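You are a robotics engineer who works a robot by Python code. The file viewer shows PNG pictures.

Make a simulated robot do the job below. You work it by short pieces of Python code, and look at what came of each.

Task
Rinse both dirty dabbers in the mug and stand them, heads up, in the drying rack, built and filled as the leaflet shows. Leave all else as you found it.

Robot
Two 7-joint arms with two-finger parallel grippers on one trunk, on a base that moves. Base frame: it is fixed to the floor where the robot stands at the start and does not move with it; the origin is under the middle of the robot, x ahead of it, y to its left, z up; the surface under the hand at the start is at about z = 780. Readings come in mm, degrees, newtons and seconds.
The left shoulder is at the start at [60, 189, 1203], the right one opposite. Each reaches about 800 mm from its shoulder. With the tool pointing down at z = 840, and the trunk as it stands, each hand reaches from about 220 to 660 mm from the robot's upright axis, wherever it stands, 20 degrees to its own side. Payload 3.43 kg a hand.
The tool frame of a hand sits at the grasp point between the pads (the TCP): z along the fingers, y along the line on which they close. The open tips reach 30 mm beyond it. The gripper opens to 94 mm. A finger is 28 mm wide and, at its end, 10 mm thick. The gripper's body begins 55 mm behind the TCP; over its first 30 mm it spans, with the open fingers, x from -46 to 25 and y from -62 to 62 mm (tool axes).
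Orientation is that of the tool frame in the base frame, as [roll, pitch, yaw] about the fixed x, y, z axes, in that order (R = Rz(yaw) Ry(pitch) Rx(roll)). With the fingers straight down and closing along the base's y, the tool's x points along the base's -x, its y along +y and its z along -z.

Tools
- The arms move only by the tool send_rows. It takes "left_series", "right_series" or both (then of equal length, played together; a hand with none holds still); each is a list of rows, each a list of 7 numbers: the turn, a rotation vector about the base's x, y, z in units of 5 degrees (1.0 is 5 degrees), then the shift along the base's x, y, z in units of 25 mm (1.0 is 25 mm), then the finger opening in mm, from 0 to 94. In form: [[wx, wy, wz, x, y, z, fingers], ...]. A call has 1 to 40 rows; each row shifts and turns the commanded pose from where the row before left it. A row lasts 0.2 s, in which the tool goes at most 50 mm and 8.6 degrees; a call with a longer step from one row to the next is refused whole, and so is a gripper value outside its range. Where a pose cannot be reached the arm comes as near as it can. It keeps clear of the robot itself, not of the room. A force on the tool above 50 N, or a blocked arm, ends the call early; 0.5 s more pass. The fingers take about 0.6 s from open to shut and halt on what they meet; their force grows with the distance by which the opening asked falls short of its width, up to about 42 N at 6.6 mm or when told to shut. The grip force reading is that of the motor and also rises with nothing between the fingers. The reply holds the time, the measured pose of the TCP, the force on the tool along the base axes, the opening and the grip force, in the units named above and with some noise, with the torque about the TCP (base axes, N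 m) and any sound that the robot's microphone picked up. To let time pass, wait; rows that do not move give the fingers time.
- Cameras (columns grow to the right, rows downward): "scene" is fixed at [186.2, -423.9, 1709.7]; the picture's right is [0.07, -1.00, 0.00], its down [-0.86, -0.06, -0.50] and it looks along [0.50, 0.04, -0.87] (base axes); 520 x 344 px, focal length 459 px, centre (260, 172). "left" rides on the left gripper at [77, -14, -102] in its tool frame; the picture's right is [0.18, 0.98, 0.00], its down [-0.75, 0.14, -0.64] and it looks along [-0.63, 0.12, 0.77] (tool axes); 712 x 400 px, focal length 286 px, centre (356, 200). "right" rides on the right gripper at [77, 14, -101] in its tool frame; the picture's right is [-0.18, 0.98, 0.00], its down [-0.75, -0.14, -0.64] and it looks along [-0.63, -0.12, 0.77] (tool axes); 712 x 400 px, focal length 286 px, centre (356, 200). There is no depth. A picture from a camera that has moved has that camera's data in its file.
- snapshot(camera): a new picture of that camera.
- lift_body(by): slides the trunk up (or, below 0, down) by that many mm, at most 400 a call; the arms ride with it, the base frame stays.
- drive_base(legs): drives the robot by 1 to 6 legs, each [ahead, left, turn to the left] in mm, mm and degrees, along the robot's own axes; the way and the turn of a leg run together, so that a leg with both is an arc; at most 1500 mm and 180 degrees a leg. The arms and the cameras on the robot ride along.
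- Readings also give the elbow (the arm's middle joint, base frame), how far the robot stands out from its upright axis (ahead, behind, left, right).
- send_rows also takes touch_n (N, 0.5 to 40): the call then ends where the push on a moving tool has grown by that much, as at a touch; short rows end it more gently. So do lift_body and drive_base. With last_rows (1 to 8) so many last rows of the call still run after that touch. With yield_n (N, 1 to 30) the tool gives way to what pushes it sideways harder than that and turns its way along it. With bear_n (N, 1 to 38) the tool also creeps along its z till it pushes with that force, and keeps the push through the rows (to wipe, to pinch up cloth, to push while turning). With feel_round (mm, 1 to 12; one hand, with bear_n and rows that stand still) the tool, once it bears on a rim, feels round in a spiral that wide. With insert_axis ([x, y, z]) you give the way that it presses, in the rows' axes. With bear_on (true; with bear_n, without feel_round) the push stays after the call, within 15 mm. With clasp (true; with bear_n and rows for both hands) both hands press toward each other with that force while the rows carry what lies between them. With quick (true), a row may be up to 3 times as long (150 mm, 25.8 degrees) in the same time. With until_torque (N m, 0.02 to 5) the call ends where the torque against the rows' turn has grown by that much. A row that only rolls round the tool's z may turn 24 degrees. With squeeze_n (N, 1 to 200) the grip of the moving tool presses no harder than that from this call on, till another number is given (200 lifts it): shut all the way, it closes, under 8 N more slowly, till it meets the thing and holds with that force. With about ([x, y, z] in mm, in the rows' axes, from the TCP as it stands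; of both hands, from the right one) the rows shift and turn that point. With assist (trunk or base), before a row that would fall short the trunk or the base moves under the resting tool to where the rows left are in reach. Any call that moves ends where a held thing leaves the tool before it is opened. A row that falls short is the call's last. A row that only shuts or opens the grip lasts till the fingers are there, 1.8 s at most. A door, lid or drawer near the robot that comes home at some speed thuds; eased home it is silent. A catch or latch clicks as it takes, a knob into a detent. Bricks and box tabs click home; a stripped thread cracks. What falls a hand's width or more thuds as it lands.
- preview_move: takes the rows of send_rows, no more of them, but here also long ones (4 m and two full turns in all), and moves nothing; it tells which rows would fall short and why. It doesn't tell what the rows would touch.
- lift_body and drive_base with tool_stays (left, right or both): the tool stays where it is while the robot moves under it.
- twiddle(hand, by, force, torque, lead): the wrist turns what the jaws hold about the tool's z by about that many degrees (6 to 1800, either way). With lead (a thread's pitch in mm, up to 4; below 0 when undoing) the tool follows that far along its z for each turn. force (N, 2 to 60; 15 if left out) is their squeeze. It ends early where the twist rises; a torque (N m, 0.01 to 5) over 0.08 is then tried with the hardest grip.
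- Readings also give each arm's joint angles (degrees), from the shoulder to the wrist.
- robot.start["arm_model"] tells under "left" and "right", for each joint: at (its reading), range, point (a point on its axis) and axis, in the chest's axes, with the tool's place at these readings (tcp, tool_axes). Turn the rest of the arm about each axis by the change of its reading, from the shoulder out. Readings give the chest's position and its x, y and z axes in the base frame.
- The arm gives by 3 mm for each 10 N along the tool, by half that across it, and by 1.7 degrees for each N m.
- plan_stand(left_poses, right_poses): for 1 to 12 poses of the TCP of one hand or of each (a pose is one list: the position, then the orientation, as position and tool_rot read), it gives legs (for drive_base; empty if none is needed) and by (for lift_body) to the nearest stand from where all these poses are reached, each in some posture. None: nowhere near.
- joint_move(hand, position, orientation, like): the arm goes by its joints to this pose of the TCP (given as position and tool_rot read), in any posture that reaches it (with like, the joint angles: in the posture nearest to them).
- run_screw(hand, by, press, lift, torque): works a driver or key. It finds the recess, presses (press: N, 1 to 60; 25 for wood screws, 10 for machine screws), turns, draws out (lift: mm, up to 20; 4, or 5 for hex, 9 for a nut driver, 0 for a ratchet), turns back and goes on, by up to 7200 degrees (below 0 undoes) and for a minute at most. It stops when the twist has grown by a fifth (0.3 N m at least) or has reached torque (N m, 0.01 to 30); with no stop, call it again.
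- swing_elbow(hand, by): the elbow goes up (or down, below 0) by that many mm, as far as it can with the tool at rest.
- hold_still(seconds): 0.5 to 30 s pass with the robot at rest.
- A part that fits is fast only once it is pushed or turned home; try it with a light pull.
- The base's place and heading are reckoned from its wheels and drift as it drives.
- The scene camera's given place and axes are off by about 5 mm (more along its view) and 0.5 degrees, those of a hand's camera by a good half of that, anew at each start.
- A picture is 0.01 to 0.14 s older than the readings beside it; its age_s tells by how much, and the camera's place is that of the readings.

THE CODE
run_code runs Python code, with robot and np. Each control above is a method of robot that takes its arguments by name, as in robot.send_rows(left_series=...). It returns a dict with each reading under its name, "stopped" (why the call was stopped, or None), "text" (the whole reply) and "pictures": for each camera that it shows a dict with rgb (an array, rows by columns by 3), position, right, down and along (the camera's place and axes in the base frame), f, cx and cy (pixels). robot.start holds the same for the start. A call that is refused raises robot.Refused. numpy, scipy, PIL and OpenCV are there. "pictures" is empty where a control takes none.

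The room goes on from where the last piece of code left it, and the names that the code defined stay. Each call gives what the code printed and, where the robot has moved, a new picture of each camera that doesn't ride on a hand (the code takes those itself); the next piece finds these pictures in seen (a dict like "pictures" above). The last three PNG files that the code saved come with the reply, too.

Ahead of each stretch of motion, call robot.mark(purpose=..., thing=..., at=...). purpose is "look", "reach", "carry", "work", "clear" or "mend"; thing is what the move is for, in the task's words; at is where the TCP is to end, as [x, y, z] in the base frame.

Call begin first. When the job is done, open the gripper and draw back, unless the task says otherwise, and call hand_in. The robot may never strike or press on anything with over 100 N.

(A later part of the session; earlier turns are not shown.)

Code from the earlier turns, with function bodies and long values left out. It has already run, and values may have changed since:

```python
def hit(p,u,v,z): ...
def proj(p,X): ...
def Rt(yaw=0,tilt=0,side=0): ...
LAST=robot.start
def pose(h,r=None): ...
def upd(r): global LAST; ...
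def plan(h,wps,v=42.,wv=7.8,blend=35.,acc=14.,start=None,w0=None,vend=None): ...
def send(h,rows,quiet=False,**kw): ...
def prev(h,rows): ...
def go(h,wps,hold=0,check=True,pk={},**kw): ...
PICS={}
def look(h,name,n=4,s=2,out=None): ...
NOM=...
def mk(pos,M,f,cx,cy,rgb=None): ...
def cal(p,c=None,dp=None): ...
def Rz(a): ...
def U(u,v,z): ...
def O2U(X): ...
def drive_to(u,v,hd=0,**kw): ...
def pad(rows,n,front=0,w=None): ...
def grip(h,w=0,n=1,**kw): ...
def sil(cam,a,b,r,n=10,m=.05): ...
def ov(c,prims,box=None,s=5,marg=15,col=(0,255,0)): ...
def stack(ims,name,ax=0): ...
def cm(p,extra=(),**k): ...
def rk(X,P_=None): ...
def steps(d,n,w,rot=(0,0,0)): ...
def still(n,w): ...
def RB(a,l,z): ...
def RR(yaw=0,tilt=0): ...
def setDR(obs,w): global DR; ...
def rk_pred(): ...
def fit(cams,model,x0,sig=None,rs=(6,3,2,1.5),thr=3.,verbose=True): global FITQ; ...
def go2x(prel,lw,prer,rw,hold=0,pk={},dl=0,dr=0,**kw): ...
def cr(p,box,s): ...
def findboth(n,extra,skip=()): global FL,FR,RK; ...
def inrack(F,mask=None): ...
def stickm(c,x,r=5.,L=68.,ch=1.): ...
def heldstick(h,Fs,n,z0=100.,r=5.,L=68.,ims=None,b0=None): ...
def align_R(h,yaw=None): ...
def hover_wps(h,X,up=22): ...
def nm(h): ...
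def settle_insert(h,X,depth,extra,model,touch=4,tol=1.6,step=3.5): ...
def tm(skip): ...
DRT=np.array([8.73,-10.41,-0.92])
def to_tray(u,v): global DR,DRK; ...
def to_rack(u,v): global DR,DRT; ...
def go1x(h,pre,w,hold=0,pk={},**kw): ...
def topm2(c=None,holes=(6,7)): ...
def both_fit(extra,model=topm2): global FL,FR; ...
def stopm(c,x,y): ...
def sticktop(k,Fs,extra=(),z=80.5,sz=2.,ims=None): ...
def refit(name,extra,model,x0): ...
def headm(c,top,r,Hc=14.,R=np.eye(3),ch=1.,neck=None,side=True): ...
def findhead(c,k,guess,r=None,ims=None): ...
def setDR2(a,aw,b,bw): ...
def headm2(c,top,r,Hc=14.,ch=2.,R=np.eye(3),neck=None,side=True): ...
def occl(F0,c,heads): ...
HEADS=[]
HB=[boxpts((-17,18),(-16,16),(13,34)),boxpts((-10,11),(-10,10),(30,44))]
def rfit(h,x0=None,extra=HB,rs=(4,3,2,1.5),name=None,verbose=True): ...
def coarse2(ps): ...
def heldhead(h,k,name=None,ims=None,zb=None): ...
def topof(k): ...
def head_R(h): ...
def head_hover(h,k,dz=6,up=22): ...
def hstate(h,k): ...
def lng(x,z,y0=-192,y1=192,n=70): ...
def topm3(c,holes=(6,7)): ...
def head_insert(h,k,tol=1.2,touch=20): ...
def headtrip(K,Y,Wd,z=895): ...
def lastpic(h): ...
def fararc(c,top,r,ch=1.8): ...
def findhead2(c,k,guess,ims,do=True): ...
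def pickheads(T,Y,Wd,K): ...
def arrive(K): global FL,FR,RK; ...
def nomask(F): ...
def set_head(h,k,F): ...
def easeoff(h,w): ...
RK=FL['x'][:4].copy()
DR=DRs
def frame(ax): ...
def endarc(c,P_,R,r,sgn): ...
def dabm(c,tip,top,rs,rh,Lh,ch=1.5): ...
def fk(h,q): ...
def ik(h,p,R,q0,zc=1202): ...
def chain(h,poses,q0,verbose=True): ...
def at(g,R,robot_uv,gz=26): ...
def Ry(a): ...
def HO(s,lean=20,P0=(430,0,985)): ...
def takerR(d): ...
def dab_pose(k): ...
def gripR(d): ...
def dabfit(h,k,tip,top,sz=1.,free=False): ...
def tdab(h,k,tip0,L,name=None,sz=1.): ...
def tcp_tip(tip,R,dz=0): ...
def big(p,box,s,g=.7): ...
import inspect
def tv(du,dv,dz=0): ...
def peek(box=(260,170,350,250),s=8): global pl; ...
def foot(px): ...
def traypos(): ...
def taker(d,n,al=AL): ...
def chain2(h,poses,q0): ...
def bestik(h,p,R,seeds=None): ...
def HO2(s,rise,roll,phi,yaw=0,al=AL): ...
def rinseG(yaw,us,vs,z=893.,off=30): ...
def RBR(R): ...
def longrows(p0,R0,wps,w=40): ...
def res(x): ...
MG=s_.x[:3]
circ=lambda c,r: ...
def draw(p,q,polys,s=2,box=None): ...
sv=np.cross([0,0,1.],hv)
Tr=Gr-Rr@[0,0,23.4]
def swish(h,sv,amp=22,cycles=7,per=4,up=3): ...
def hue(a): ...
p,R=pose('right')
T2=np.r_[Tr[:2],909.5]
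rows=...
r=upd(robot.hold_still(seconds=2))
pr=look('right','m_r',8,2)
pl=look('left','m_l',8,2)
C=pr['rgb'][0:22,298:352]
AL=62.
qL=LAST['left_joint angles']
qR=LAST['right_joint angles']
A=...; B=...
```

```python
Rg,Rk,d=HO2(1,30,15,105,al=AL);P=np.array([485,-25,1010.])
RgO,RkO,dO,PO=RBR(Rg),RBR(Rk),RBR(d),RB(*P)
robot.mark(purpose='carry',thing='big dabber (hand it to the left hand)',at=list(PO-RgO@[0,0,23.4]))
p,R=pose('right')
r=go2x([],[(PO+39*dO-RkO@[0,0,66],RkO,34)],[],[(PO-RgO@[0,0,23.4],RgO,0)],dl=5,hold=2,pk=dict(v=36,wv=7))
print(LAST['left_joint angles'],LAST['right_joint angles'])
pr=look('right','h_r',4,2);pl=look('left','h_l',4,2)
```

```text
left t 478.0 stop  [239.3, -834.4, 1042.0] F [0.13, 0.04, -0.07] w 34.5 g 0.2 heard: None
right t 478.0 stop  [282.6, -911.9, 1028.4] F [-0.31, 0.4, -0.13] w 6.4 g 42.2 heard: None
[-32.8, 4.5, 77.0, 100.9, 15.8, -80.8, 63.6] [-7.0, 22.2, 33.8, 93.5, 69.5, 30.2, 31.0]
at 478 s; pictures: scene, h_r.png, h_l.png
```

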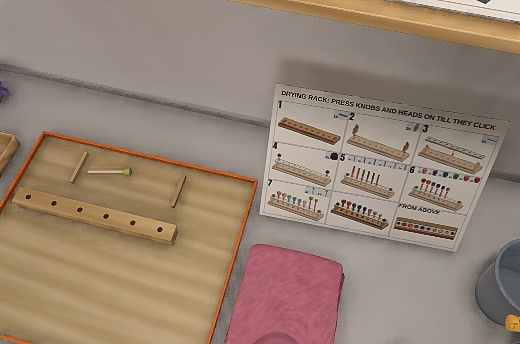

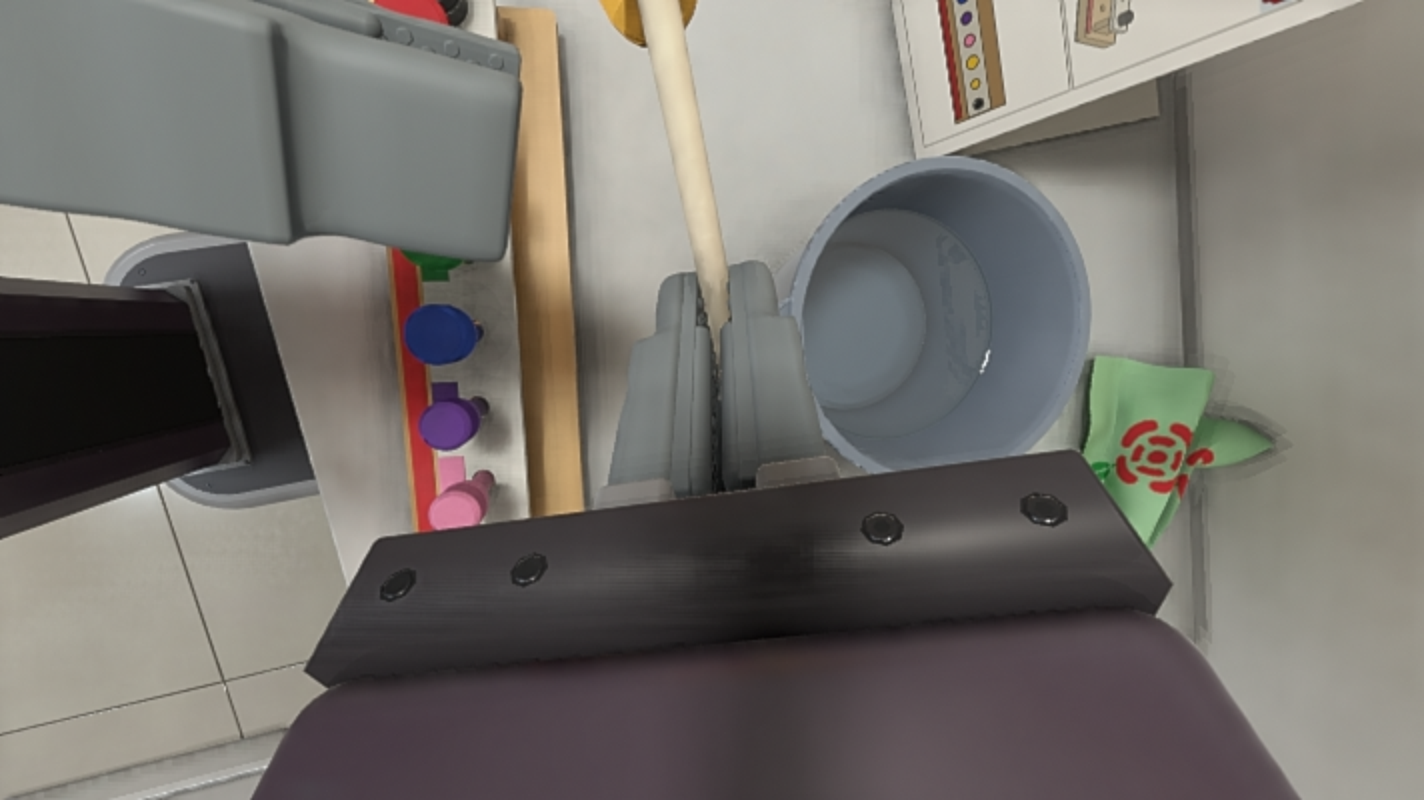

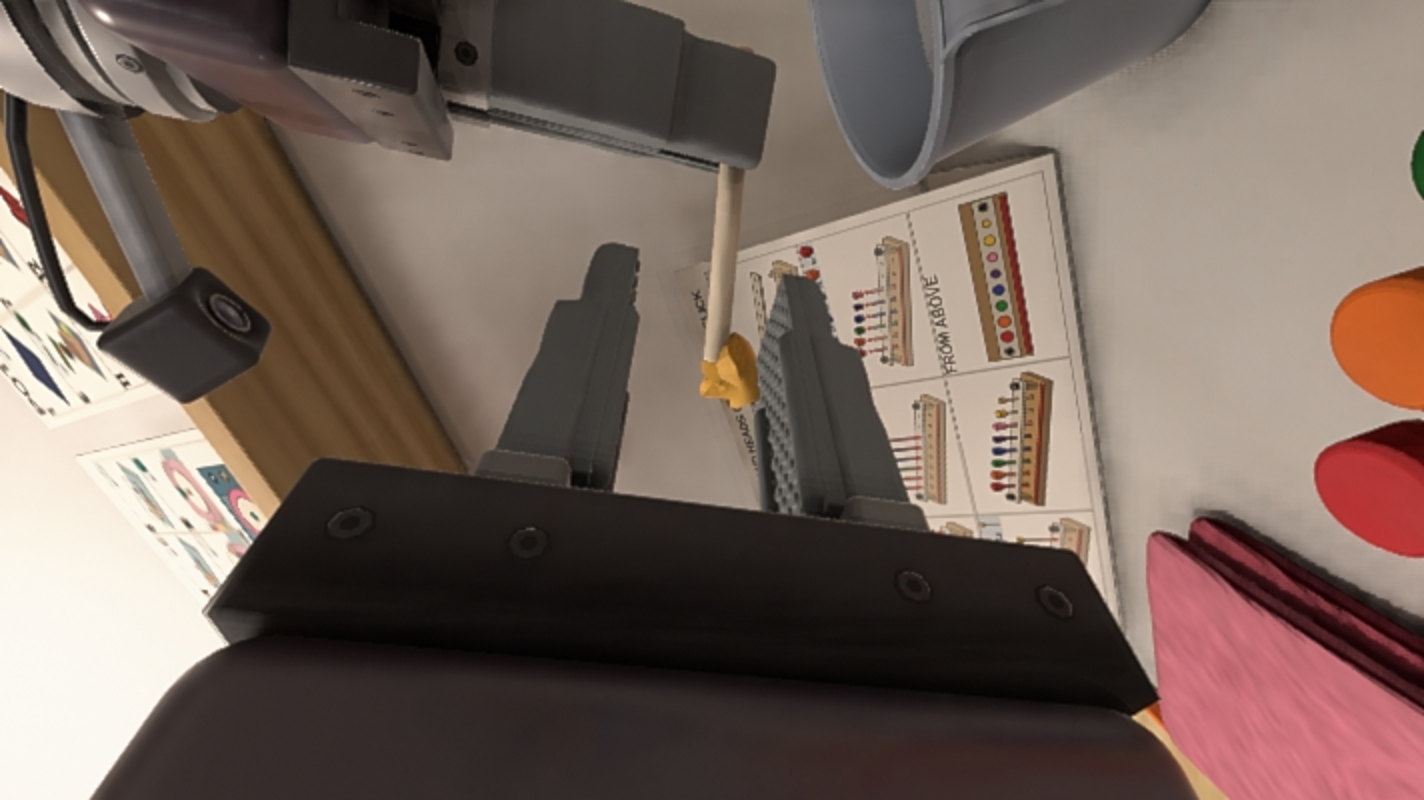

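```python
pl=look('left','h_l',10,2,'x.png');ps=look('scene','h_s',10,1,'x.png')
stack([cr(pl,(335,155,395,215),14),cr(ps,(490,305,520,340),24)],'a.png',1)
ql=cal(pl);qr=cal(pr)
def handle_m(c,a,d,s0,s1,r): return sil(c,a+s0*d,a+s1*d,r,16)
pR,RR_=pose('right');pL,RL=pose('left')
tip0=pR+RR_@[-17,0,23.4];d0=RR_[:,0]
def hx(x):
    return tip0+RR_@np.array([0,x[0],x[1]]), RR_@(np.array([1,x[2]/57.3,x[3]/57.3])/np.linalg.norm([1,x[2]/57.3,x[3]/57.3]))
cl=cm(pl);cr_=cm(pr)
def mod(x,c):
    a,dd=hx(x);return handle_m(c,a,dd,36,72,x[4])
x=fit([cl,cr_],mod,np.array([0,0,0,0,4.]),sig=[3,3,2,2,.4],rs=(8,5,3,2,1.5),thr=3)
a,dd=hx(x);print(x)
for s in(0,31,56,87): print(s,cl['R'].T@(a+s*dd-cl['tcp']))
print('d in left tool',cl['R'].T@dd, 'want',[-np.sin(np.radians(AL)),0,-np.cos(np.radians(AL))])
stack([draw(pl,cl,[np.array([a+s*dd for s in(0,31,56,78,87,105)])]+mod(x,cl),5,(300,10,420,215)),draw(pr,cr_,[np.array([a+s*dd for s in(0,31,56,78,87)])]+mod(x,cr_),5,(280,0,400,205))],'b.png',1)
```

```text
fit [ 1.24 -5.77 -0.18  3.99  3.05] n 51 med 0.17 inl 0.94
[ 1.24 -5.77 -0.18  3.99  3.05]
0 [48.35 -4.14 91.8 ]
31 [20.79 -1.86 77.78]
56 [-1.43 -0.03 66.48]
87 [-28.99   2.25  52.46]
d in left tool [-0.89  0.07 -0.45] want [np.float64(-0.8829475928589269), 0, np.float64(-0.46947156278589086)]
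Traceback (most recent call last):
  File "code152", line 17, in <module>
    stack([draw(pl,cl,[np.array([a+s*dd for s in(0,31,56,78,87,105)])]+mod(x,cl),5,(300,10,420,215)),draw(pr,cr_,[np.array([a+s*dd for s in(0,31,56,78,87)])]+mod(x,cr_),5,(280,0,400,205))],'b.png',1)
           ~~~~^^^^^^^^^^^^^^^^^^^^^^^^^^^^^^^^^^^^^^^^^^^^^^^^^^^^^^^^^^^^^^^^^^^^^^^^^^^^^^^^^^^^^
  File "code145", line 18, in draw
    for x,y in proj(q,P_)*s: D.ellipse([x-1,y-1,x+1,y+1],fill=(255,0,0))
        ^^^
ValueError: too many values to unpack (expected 2)
at 479 s; pictures: x.png, a.png
```

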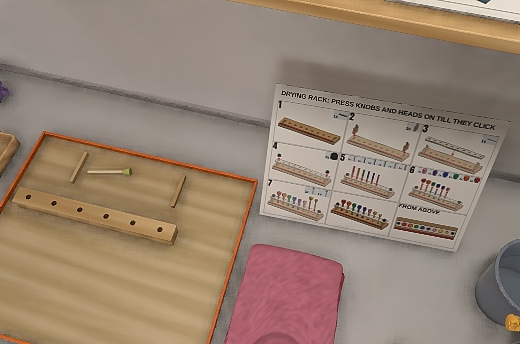

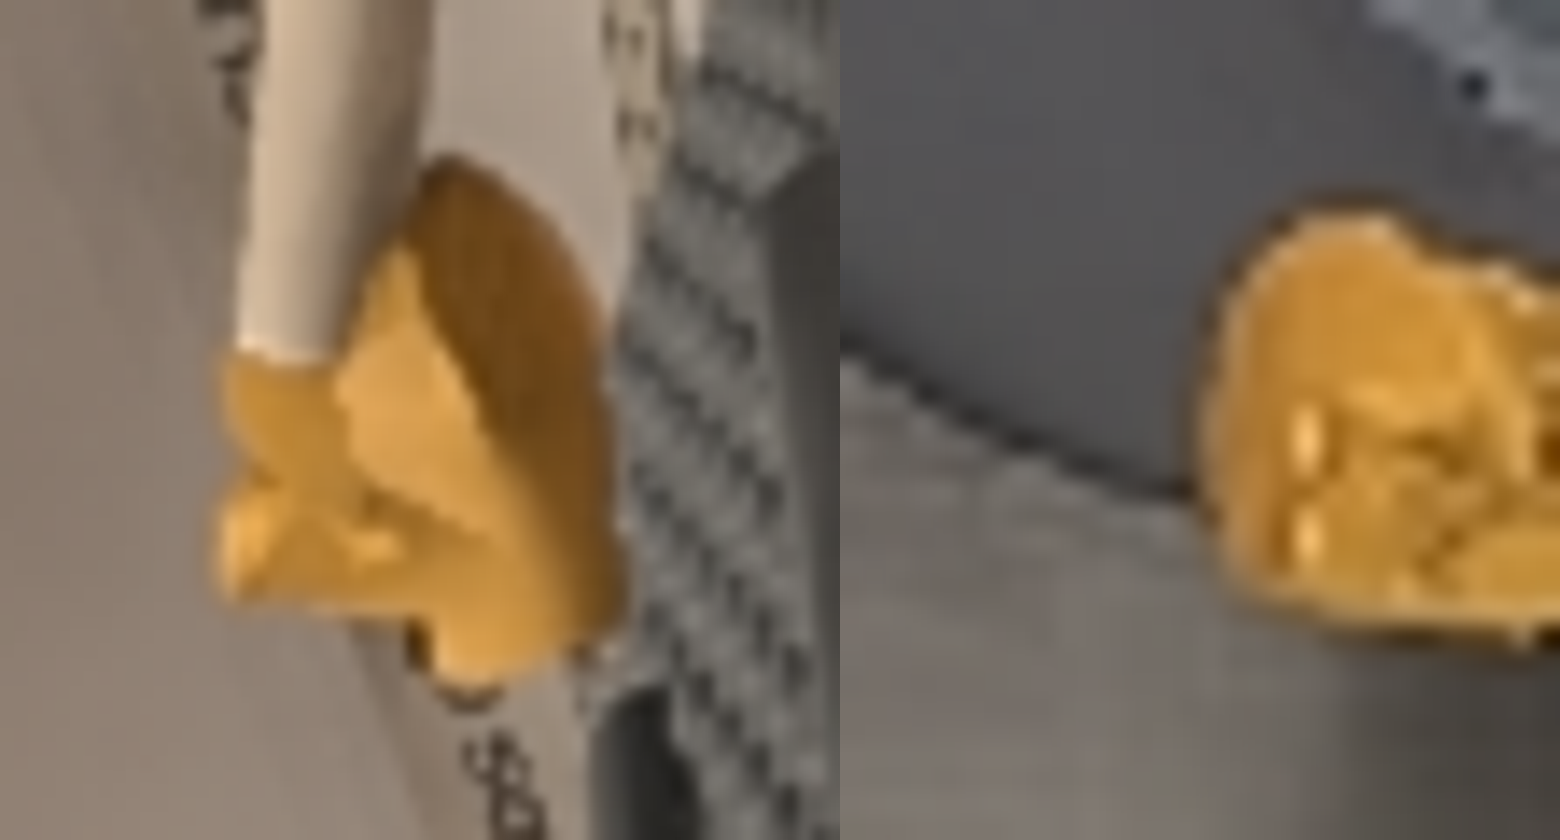

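```python
stack([ov(cl,mod(x,cl),s=6),ov(cr_,mod(x,cr_),s=6)],'b.png',1)
```

```text
at 479 s; pictures: b.png
```

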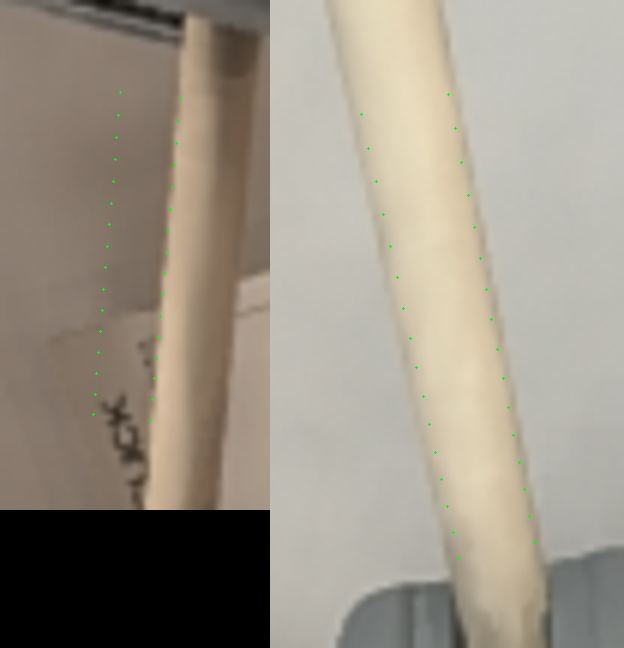

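```python
x=fit([cl,cr_],mod,np.array([0,1.,0,4.,4.]),sig=[3,3,2,3,.3],rs=(4,3,2,1.5),thr=3)
a,dd=hx(x)
for s in(0,31,56,87): print(s,cl['R'].T@(a+s*dd-cl['tcp']))
print('d in left tool',cl['R'].T@dd)
stack([ov(cl,mod(x,cl),s=6),ov(cr_,mod(x,cr_),s=6),draw(pl,cl,[np.array([a+s*dd for s in(0,31,56,78,87,105)])],4,(330,10,400,215))],'b.png',1)
```

```text
fit [0.01 0.44 0.38 5.07 3.94] n 64 med 0.15 inl 0.86
0 [48.16  2.16 92.22]
31 [20.44  4.91 78.62]
56 [-1.92  7.13 67.66]
87 [-29.64   9.88  54.06]
d in left tool [-0.89  0.09 -0.44]
at 479 s; pictures: b.png
```

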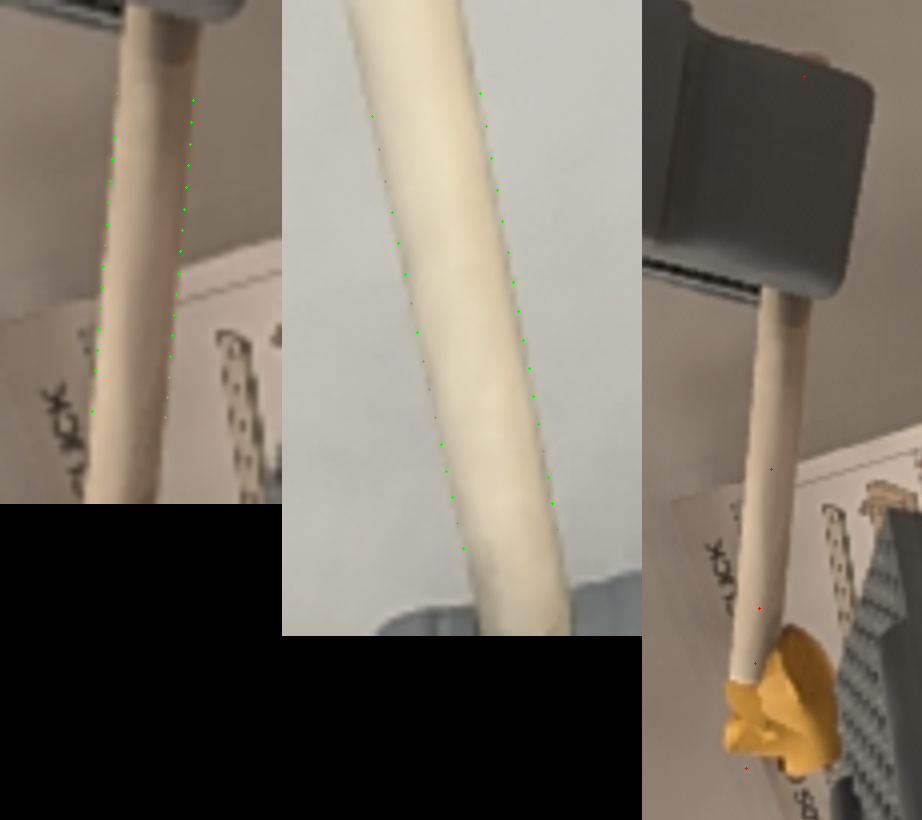

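```python
Rk2=taker(dd,cl['R'][:,2],AL);SX=57
T=a+SX*dd-Rk2@[0,0,26]
dT=T-cl['tcp'];pL,RL=pose('left');Rcmd=Rk2@cl['R'].T@RL
robot.mark(purpose='reach',thing='big dabber (take its handle)',at=list(T))
r=go('left',[(pL+dT-Rk2@[0,0,22],Rcmd,26),(pL+dT,Rcmd,20)],hold=2,pk=dict(v=14,acc=8,blend=10))
pr=look('right','h_r',4,2);pl=look('left','h_l',4,2)
cl=cm(pl);cr_=cm(pr);pR,RR_=pose('right');tip0=pR+RR_@[-17,0,23.4]
def mod2(x,c):
    a,dd=hx(x);return handle_m(c,a,dd,34,44,x[4]) if c is cr_ else handle_m(c,a,dd,36,74,x[4])
x=fit([cl,cr_],mod2,x,sig=[2,3,.5,.7,.1],rs=(4,3,2,1.5),thr=3)
a,dd=hx(x)
for s in(0,31,SX,81): print(s,cl['R'].T@(a+s*dd-cl['tcp']))
stack([ov(cl,mod2(x,cl),s=6),ov(cr_,mod2(x,cr_),s=6)],'b.png',1)
```

```text
left t 481.1 stop  [277.5, -851.2, 1030.0] F [0.09, -0.36, 0.09] w 20.1 g 0.1 heard: None
fit [ 0.15 -0.21  0.4   5.03  3.86] n 55 med 0.1 inl 0.93
0 [50.57  0.24 52.22]
31 [23.28  0.23 37.53]
57 [ 0.38  0.23 25.21]
81 [-20.75   0.23  13.84]
at 481 s; pictures: scene, h_r.png, h_l.png, b.png
```

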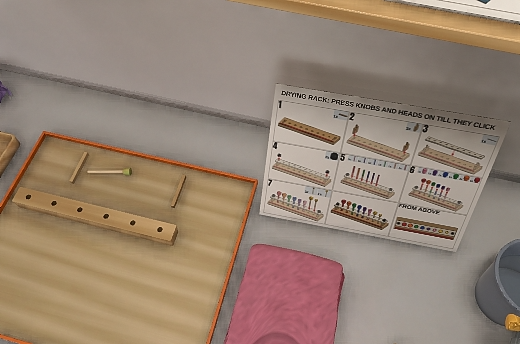

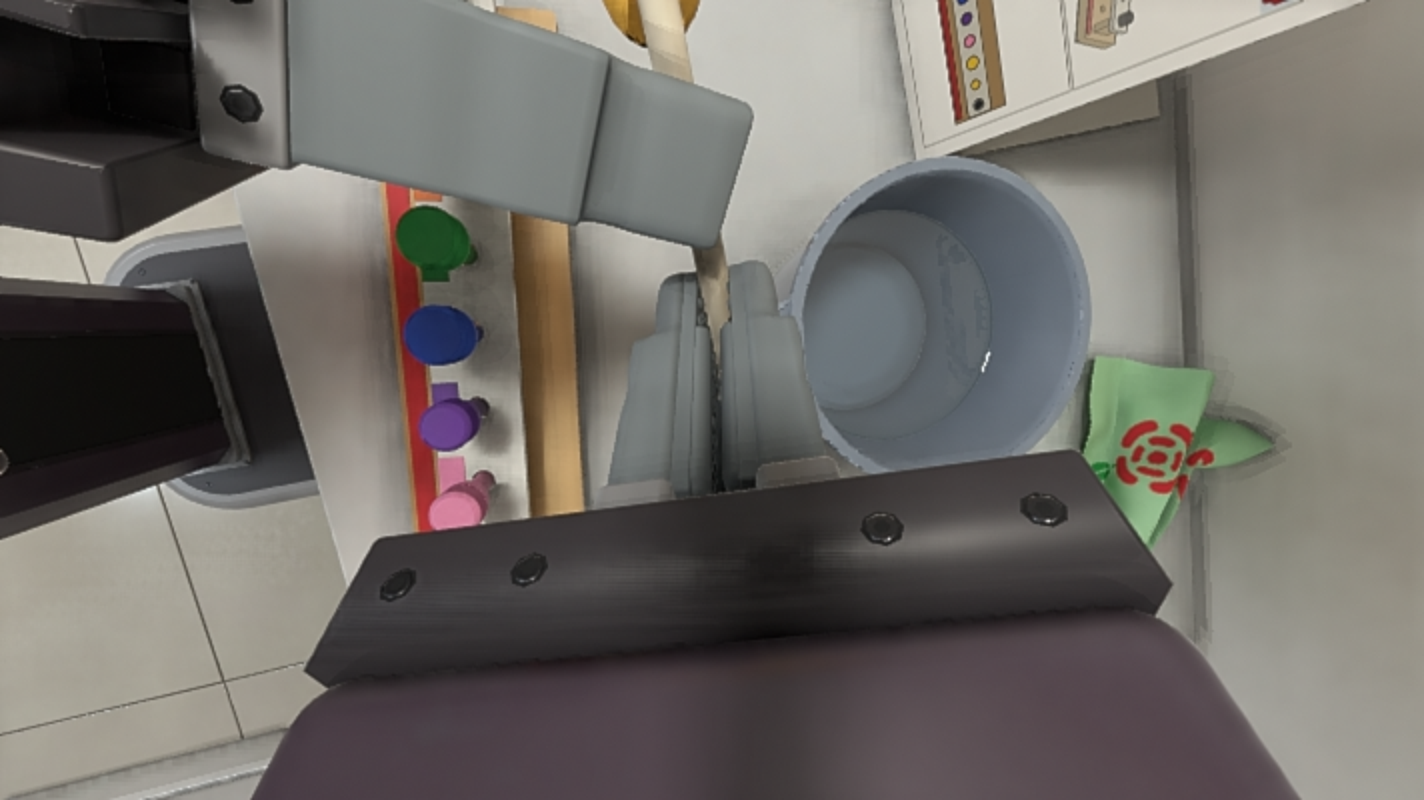

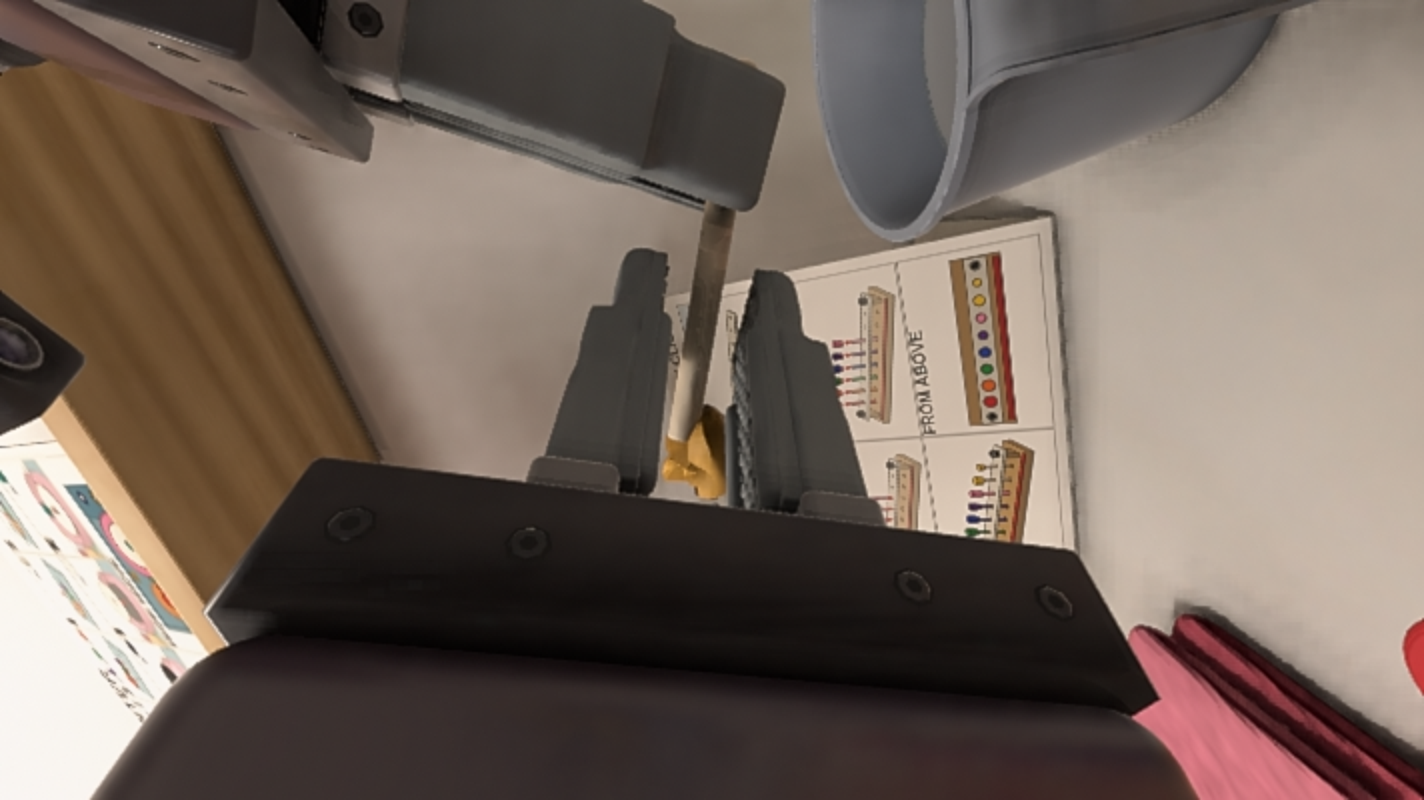

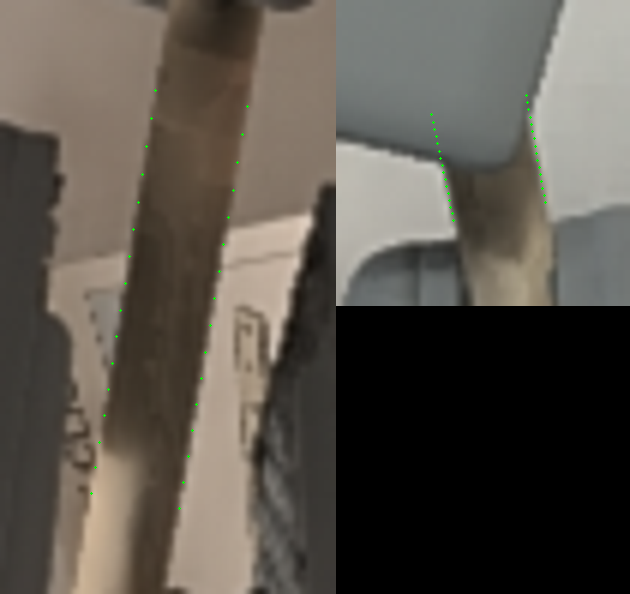

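```python
r=grip('left',0,2);print(LAST['right_wrist_force'])
pr=look('right','h_r',4,2);pl=look('left','h_l',4,2)
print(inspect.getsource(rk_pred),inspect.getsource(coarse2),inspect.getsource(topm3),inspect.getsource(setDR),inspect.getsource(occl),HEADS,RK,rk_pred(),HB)
```

```text
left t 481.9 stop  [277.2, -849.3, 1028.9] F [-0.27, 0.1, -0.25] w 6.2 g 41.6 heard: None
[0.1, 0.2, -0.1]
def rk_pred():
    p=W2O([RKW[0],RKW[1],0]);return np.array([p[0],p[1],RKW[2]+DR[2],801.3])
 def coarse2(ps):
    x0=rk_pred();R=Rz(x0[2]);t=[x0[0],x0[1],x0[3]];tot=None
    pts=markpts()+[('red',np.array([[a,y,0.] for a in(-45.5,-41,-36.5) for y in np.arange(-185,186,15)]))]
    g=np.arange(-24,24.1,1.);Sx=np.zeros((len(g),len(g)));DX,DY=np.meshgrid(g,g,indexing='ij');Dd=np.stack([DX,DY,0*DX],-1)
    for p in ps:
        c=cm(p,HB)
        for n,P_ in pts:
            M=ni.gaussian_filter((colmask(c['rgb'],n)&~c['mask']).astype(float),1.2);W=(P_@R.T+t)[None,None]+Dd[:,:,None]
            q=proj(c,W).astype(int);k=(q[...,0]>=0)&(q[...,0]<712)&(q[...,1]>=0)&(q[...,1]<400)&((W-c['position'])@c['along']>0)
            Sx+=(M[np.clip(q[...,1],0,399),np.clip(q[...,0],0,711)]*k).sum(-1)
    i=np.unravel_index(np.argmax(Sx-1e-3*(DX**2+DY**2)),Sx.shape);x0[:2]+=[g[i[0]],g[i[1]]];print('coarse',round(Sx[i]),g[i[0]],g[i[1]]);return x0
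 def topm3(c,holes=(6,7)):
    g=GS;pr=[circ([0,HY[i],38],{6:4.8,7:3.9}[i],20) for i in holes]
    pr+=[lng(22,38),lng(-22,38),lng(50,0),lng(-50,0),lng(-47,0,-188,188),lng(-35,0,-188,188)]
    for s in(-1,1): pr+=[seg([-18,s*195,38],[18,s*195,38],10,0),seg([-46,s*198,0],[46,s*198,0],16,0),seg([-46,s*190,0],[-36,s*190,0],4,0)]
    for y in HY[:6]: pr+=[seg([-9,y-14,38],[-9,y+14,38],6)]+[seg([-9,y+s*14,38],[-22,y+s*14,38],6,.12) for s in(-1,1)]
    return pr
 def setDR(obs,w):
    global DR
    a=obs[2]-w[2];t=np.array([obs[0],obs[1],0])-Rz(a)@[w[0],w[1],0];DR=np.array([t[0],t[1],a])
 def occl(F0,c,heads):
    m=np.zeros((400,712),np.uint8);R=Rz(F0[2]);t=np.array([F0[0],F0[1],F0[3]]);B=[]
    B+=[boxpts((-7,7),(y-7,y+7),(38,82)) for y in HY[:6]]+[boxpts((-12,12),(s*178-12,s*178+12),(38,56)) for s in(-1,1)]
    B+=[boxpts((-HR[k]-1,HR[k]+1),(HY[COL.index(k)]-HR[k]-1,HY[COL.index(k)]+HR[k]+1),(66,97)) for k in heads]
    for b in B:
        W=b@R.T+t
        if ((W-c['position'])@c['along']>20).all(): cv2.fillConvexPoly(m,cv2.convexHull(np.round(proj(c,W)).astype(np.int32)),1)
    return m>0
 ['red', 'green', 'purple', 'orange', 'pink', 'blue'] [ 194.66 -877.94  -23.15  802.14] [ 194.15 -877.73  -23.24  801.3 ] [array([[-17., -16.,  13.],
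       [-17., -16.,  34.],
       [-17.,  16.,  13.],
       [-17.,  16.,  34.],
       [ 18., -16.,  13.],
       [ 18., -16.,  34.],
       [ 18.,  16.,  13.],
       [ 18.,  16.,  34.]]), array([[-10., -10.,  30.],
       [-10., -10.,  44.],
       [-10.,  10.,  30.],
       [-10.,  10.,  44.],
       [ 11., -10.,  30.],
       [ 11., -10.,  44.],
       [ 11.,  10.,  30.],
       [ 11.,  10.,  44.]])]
at 482 s; pictures: scene, h_r.png, h_l.png
```

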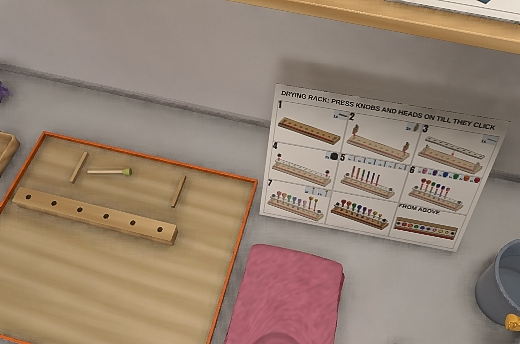

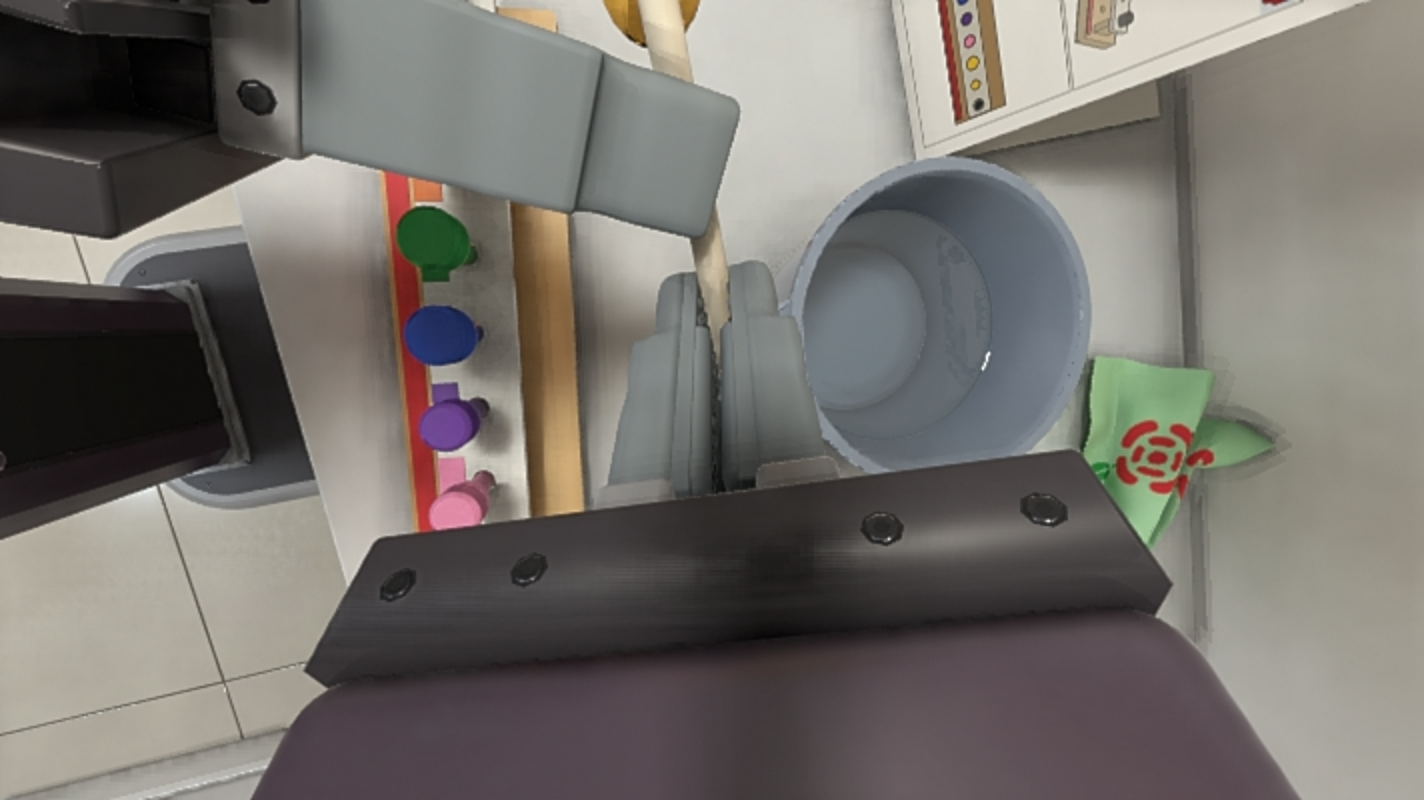

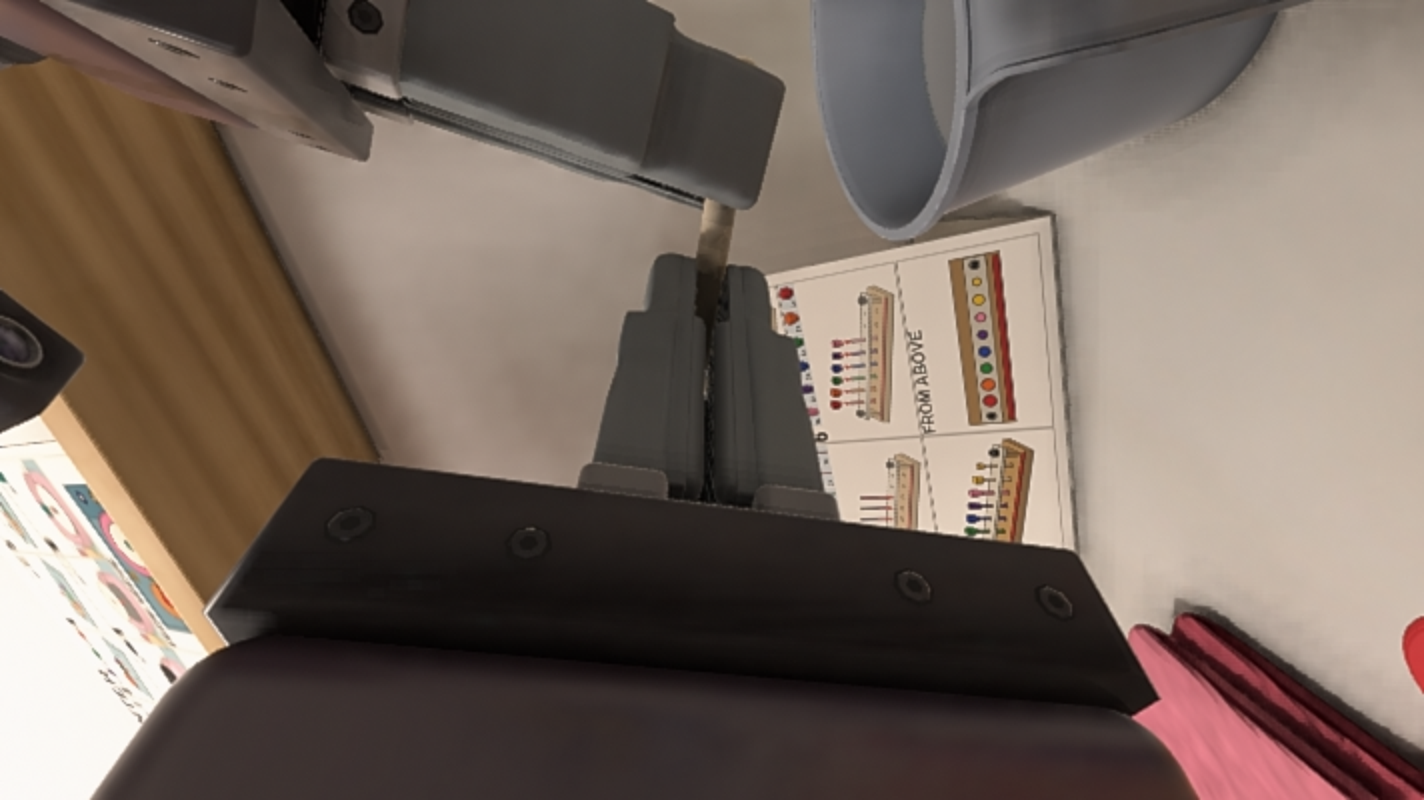

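```python
x0=rk_pred();x0[:2]+=(MG-U(611,-799,918))[:2]
F=rfit('right',x0,extra=(),rs=(8,5,3,2,1.5),name='h_r');print(F['x'])
stack([ov(F['c'],F['pr'],box=(150,0,330,280),s=4)],'a.png')
RKn=F['x'][:4].copy()
yawk=RKn[2]
def rkp(X): return rk(X,RKn)
Rins=Rt(yawk,AL);TIPL=np.array([52.2,0.2,53.1])
hov=rkp([0,-100,38+22])-Rins@TIPL
x_,y_,hd=LAST['robot x, y, heading']
toR=lambda X:Rz(-hd)@(np.asarray(X)-[x_,y_,0])
qL=LAST['left_joint angles'];qR=LAST['right_joint angles']
print(toR(hov),chain2('left',[('hov',toR(hov),Rz(-hd)@Rins)],qL))
for tl,ro,dy,dz in((-30,15,150,195),(-38,15,160,185),(-38,25,160,185),(-45,20,175,170)):
    Ro=Rz(yawk)@Ry(-ro)@Rt(-90,tl);camp=rkp([-30,-100-dy,38+dz]);T=camp-Ro@[77,14,-101]
    M=Ro@NOM['right'][1];cc=mk(camp,M,286.2,356,200,None)
    print(tl,ro,O2U(T).round(),'hole px',proj(cc,rkp([0,-100,38])).round(),proj(cc,rkp([0,-100,100])).round(),chain2('right',[('o',toR(T),Rz(-hd)@Ro)],qR))
```

```text
Traceback (most recent call last):
  File "code78", line 18, in rfit
    x=fit([c2],lambda x,c:xf(topm3(c),*pose6(x)),np.r_[x0[:4],0,0],sig=(3,3,.6,1.2,.2,.25),rs=rs,verbose=verbose);R,t=pose6(x)
  File "code52", line 10, in fit
    P_,T_=cat(model(x,c));a=proj(c,P_);b=proj(c,P_+.1*T_);t=b-a;t/=np.linalg.norm(t,axis=1)[:,None]+1e-12;n=np.c_[-t[:,1],t[:,0]]
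              ~~~~~^^^^^
  File "code78", line 18, in <lambda>
    x=fit([c2],lambda x,c:xf(topm3(c),*pose6(x)),np.r_[x0[:4],0,0],sig=(3,3,.6,1.2,.2,.25),rs=rs,verbose=verbose);R,t=pose6(x)
                             ~~~~~^^^
  File "code80", line 4, in topm3
    g=GS;pr=[circ([0,HY[i],38],{6:4.8,7:3.9}[i],20) for i in holes]
             ~~~~^^^^^^^^^^^^^^^^^^^^^^^^^^^^^^^^^^
TypeError: <lambda>() takes 2 positional arguments but 3 were given
at 482 s; pictures: none, as the robot has not moved
```

```python
import linecache,re
allsrc={k:''.join(v[2]) for k,v in linecache.cache.items() if k.startswith('code') and len(v)>2}
for k,s_ in allsrc.items():
    for m in re.finditer(r'^(def circ\(.*(?:\n    .*)*|circ=.*)',s_,re.M): print(k,m.group(0))
names={}
for k,s_ in allsrc.items():
    for m in re.finditer(r'^def (\w+)\(',s_,re.M): names.setdefault(m.group(1),[]).append(k)
print([ (n,ks) for n,ks in names.items() if not inspect.isfunction(globals().get(n)) or globals()[n].__name__!=n or (len(ks)>1 and int(ks[-1][4:])>108)])
```

```text
code25 def circ(c,r,n=24,a0=0,a1=360,R=np.eye(3)):
    a=np.radians(np.linspace(a0,a1,n,endpoint=(a1-a0)<360))
    return np.asarray(c)+(r*np.c_[np.cos(a),np.sin(a),0*a])@R.T,np.c_[-np.sin(a),np.cos(a),0*a]@R.T
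code145 circ=lambda c,r:np.c_[c[0]+r*np.cos(th),c[1]+r*np.sin(th),np.full(60,c[2])]
[('T', ['code5']), ('show', ['code7']), ('circ', ['code25']), ('m1', ['code26']), ('m2', ['code37']), ('rkp', ['code157'])]
at 482 s; pictures: none, as the robot has not moved
```

```python
exec(re.search(r'^def circ\(.*(?:\n    .*)*',allsrc['code25'],re.M).group(0))
F=rfit('right',x0,extra=(),rs=(8,5,3,2,1.5),name='h_r');print(F['x'])
stack([ov(F['c'],F['pr'],box=(150,0,330,280),s=4)],'a.png')
RKn=F['x'][:4].copy()
yawk=RKn[2]
def rkp(X): return rk(X,RKn)
Rins=Rt(yawk,AL);TIPL=np.array([52.2,0.2,53.1])
hov=rkp([0,-100,38+22])-Rins@TIPL
x_,y_,hd=LAST['robot x, y, heading']
toR=lambda X:Rz(-hd)@(np.asarray(X)-[x_,y_,0])
qL=LAST['left_joint angles'];qR=LAST['right_joint angles']
print(toR(hov),chain2('left',[('hov',toR(hov),Rz(-hd)@Rins)],qL))
for tl,ro,dy,dz in((-30,15,150,195),(-38,15,160,185),(-38,25,160,185),(-45,20,175,170)):
    Ro=Rz(yawk)@Ry(-ro)@Rt(-90,tl);camp=rkp([-30,-100-dy,38+dz]);T_=camp-Ro@[77,14,-101]
    M_=Ro@NOM['right'][1];cc=mk(camp,M_,286.2,356,200,None)
    print(tl,ro,O2U(T_).round(),'hole px',proj(cc,rkp([0,-100,38])).round(),proj(cc,rkp([0,-100,100])).round(),chain2('right',[('o',toR(T_),Rz(-hd)@Ro)],qR))
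```

```text
fit [ 190.31 -879.93  -23.22  799.53   -0.08    0.01] n 127 med 0.5 inl 0.57
[ 190.31 -879.93  -23.22  799.53   -0.08    0.01]
[ 346.24 -126.96  930.55] [('hov', array([-70.,  42.,  45.,  91.,  63., -61.,  -2.]), np.float64(0.0), 31, 50)]
-30 15 [  334. -1045.   907.] hole px [311. -99.] [ 312. -242.] [('o', array([ 42.,  33.,  40., 104.,  76.,  34., -24.]), np.float64(0.0), 21, 21)]
-38 15 [  336. -1038.   896.] hole px [324. -54.] [ 329. -182.] [('o', array([ 44.,  45.,  30., 105.,  71.,  40., -24.]), np.float64(0.0), 15, 15)]
-38 25 [  357. -1041.   902.] hole px [272. -50.] [ 278. -174.] [('o', array([ 45.,  40.,  39.,  99.,  80.,  45., -36.]), np.float64(0.0), 10, 10)]
-45 20 [  346. -1039.   884.] hole px [310. -35.] [ 319. -162.] [('o', array([ 47.,  57.,  21., 105.,  71.,  48., -29.]), np.float64(0.0), 7, 7)]
at 482 s; pictures: a.png
```

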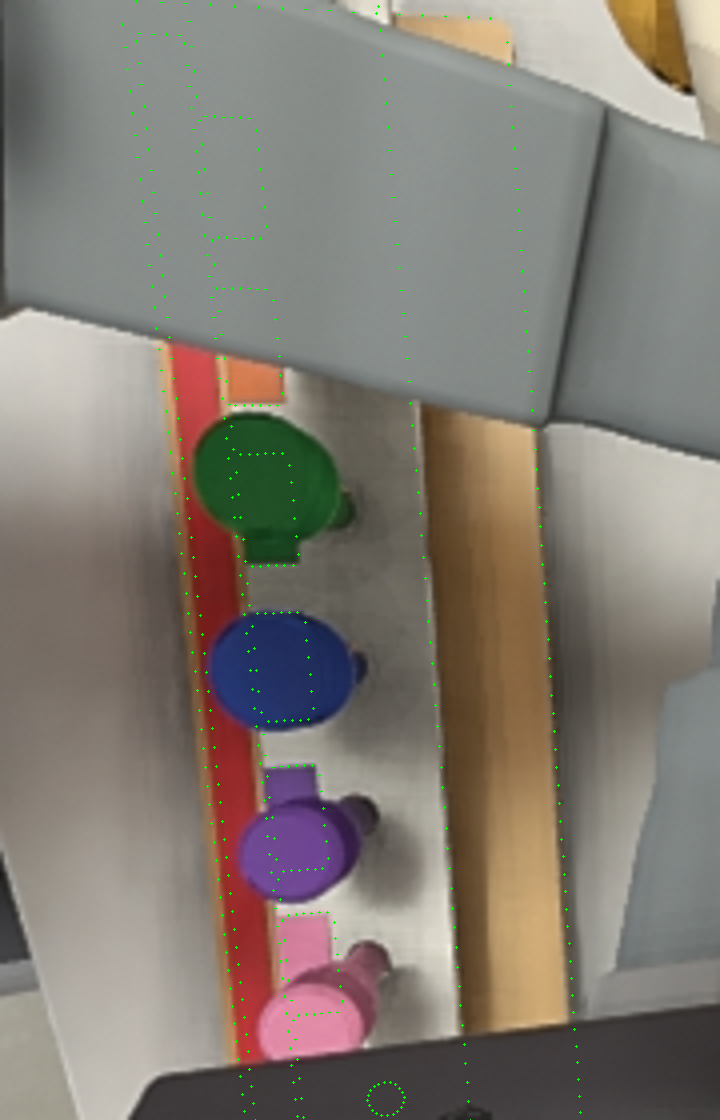

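```python
RK=RKn.copy();RK[3]=800.5
Ro=Rt(yawk+42,10);camp=rk([-45,-275,38+165]);To=camp-Ro@[77,14,-101]
cc=mk(camp,Ro@NOM['right'][1],286.2,356,200,None);print(O2U(To),proj(cc,rk([0,-100,38])).round(),proj(cc,rk([0,-100,100])).round())
hov=rk([0,-100,38+14])-Rins@TIPL
pR,RR_=pose('right');pL,RL=pose('left')
rw=[(pR-30*RR_[:,0]-12*RR_[:,2],RR_,30),(RB(470,-200,1030),RR(-45,-8),30),(To+[0,0,25],Ro,30),(To,Ro,30)]
lw=[(hov+[0,0,62],Rins,0),(hov,Rins,0)]
print(chain2('right',[(i,toR(w[0]),Rz(-hd)@w[1]) for i,w in enumerate(rw)],qR))
robot.mark(purpose='carry',thing='big dabber to its hole in the rack',at=list(hov))
r=go2x([],lw,still(2,28),rw,dl=13,hold=2,pk=dict(v=36,wv=7.5))
print(LAST['left_joint angles'],LAST['right_joint angles'])
pr=look('right','i_r',4,2);pl=look('left','i_l',4,2)
```

```text
[  384.81 -1009.24   917.41] [521. 139.] [564. 204.]
[(0, array([ -3.,  30.,  19., 104.,  72.,  31.,  24.]), np.float64(0.0), 24, 24), (1, array([  4.,  41.,   0., 100.,   7.,  46.,  35.]), np.float64(0.0), 9, 9), (2, array([ 16.,  16.,  48., 100.,  38.,  12., -88.]), np.float64(0.0), 20, 34), (3, array([ 16.,  19.,  51.,  97.,  47.,  10., -97.]), np.float64(0.0), 36, 37)]
Traceback (most recent call last):
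  File "code160", line 11, in <module>
    r=go2x([],lw,still(2,28),rw,dl=13,hold=2,pk=dict(v=36,wv=7.5))
  File "code59", line 13, in go2x
    if 'every row is in reach' not in t: raise RuntimeError(t)
                                         ^^^^^^^^^^^^^^^^^^^^^
RuntimeError: left hand would fall short: row 21, 22, 23, 24, 25, 26 (row 21: the arm would meet the robot's body; short by 6.0 mm and 2.0 degrees; the last pose is in reach with the trunk moved by -150.0 mm; with assist the robot looks for a place from which the rows are in reach)
at 482 s; pictures: scene
```

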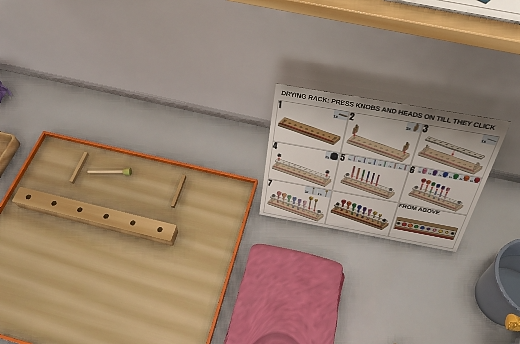

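```python
R0_=Rt(-146.5,30);t0=np.array([389.1,-448.1,899.7]);cc=mk(t0+R0_@[77,14,-101],R0_@NOM['right'][1],286.2,356,200,None)
DRs=DR.copy();DR=DRT.copy()
for px in((372,320),(598,368),(240,326),(130,315)): print(px,O2U(hit(cc,px[0]/2,px[1]/2,0)).round())
DR=DRs
for du,dv in((-60,-100),(-100,-60),(-100,-130),(-60,-180),(-140,-130)):
    sh=-tv(du,dv)
    lw2=[(hov+sh+[0,0,62],Rins,0),(hov+sh,Rins,0),(hov+sh-[0,0,58],Rins,0)]
    rw2=[rw[0],rw[1],(To+sh+[0,0,25],Ro,30),(To+sh,Ro,30)]
    A=still(13,0)+plan('left',lw2);B=still(2,28)+plan('right',rw2,w0=28);n=max(len(A),len(B))
    print(du,dv,n,robot.preview_move(left_series=pad(A,n),right_series=pad(B,n))['text'][:200])
```

```text
(372, 320) [-1283.  -460.     0.]
(598, 368) [-1293. -1243.     0.]
(240, 326) [-1499.  -146.     0.]
(130, 315) [-1557.    97.     0.]
-60 -100 27 every row is in reach
-100 -60 27 every row is in reach
-100 -130 27 every row is in reach
-60 -180 27 every row is in reach
-140 -130 27 every row is in reach
at 482 s; pictures: scene
```

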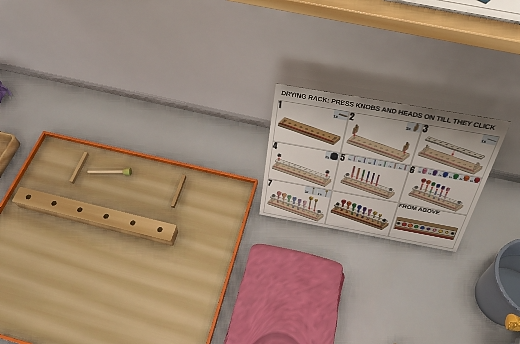

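```python
robot.mark(purpose='carry',thing='big dabber to its hole in the rack',at=list(hov))
pR,RR_=pose('right')
r=send('right',still(2,28)+steps(-14*RR_[:,0]-6*RR_[:,2],1,30))
r=drive_to(-92,-838,hd=-0.9)
pR,RR_=pose('right');pL,RL=pose('left')
x_,y_,hd=LAST['robot x, y, heading']
rw=[(pR-22*RR_[:,0]-10*RR_[:,2],RR_,30),(RB(480,-170,1020),RR(-40,-6),30),(To+[0,0,25],Ro,30),(To,Ro,30)]
hov=rk([0,-100,38+18])-Rins@TIPL
lw=[(hov+[0,0,58],Rins,0),(hov,Rins,0)]
print(toR(To),toR(hov))
r=go2x([],lw,[],rw,dl=9,hold=2,pk=dict(v=36,wv=7.5))
print(LAST['left_joint angles'],LAST['right_joint angles'])
pr=look('right','i_r',4,2);pl=look('left','i_l',4,2)
```

```text
right t 483.6 stop  [280.5, -926.3, 1026.3] F [0.0, 0.2, 0.2] w 30.1 g 0.0 heard: None
drive None t 485.4 [ -97.62 -829.19    0.  ] -1.7969376711769094 {'stops so far': '1, the hardest at 64 N'} w 6.2 30.1
[ 487.85 -164.84  917.41] [446.46 -36.39 927.52]
left t 490.9 stop  [131.2, -962.9, 926.7] F [-0.06, -0.14, -0.11] w 6.2 g 41.8 heard: None
right t 490.9 stop  [135.7, -1096.5, 917.1] F [0.2, 0.0, -0.2] w 30.1 g 0.0 heard: None
[-44.6, 33.2, 61.7, 83.2, 37.9, -60.8, -1.1] [-0.9, 36.4, 35.2, 84.7, 20.6, 16.3, -53.2]
at 491 s; pictures: scene, i_r.png, i_l.png
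```

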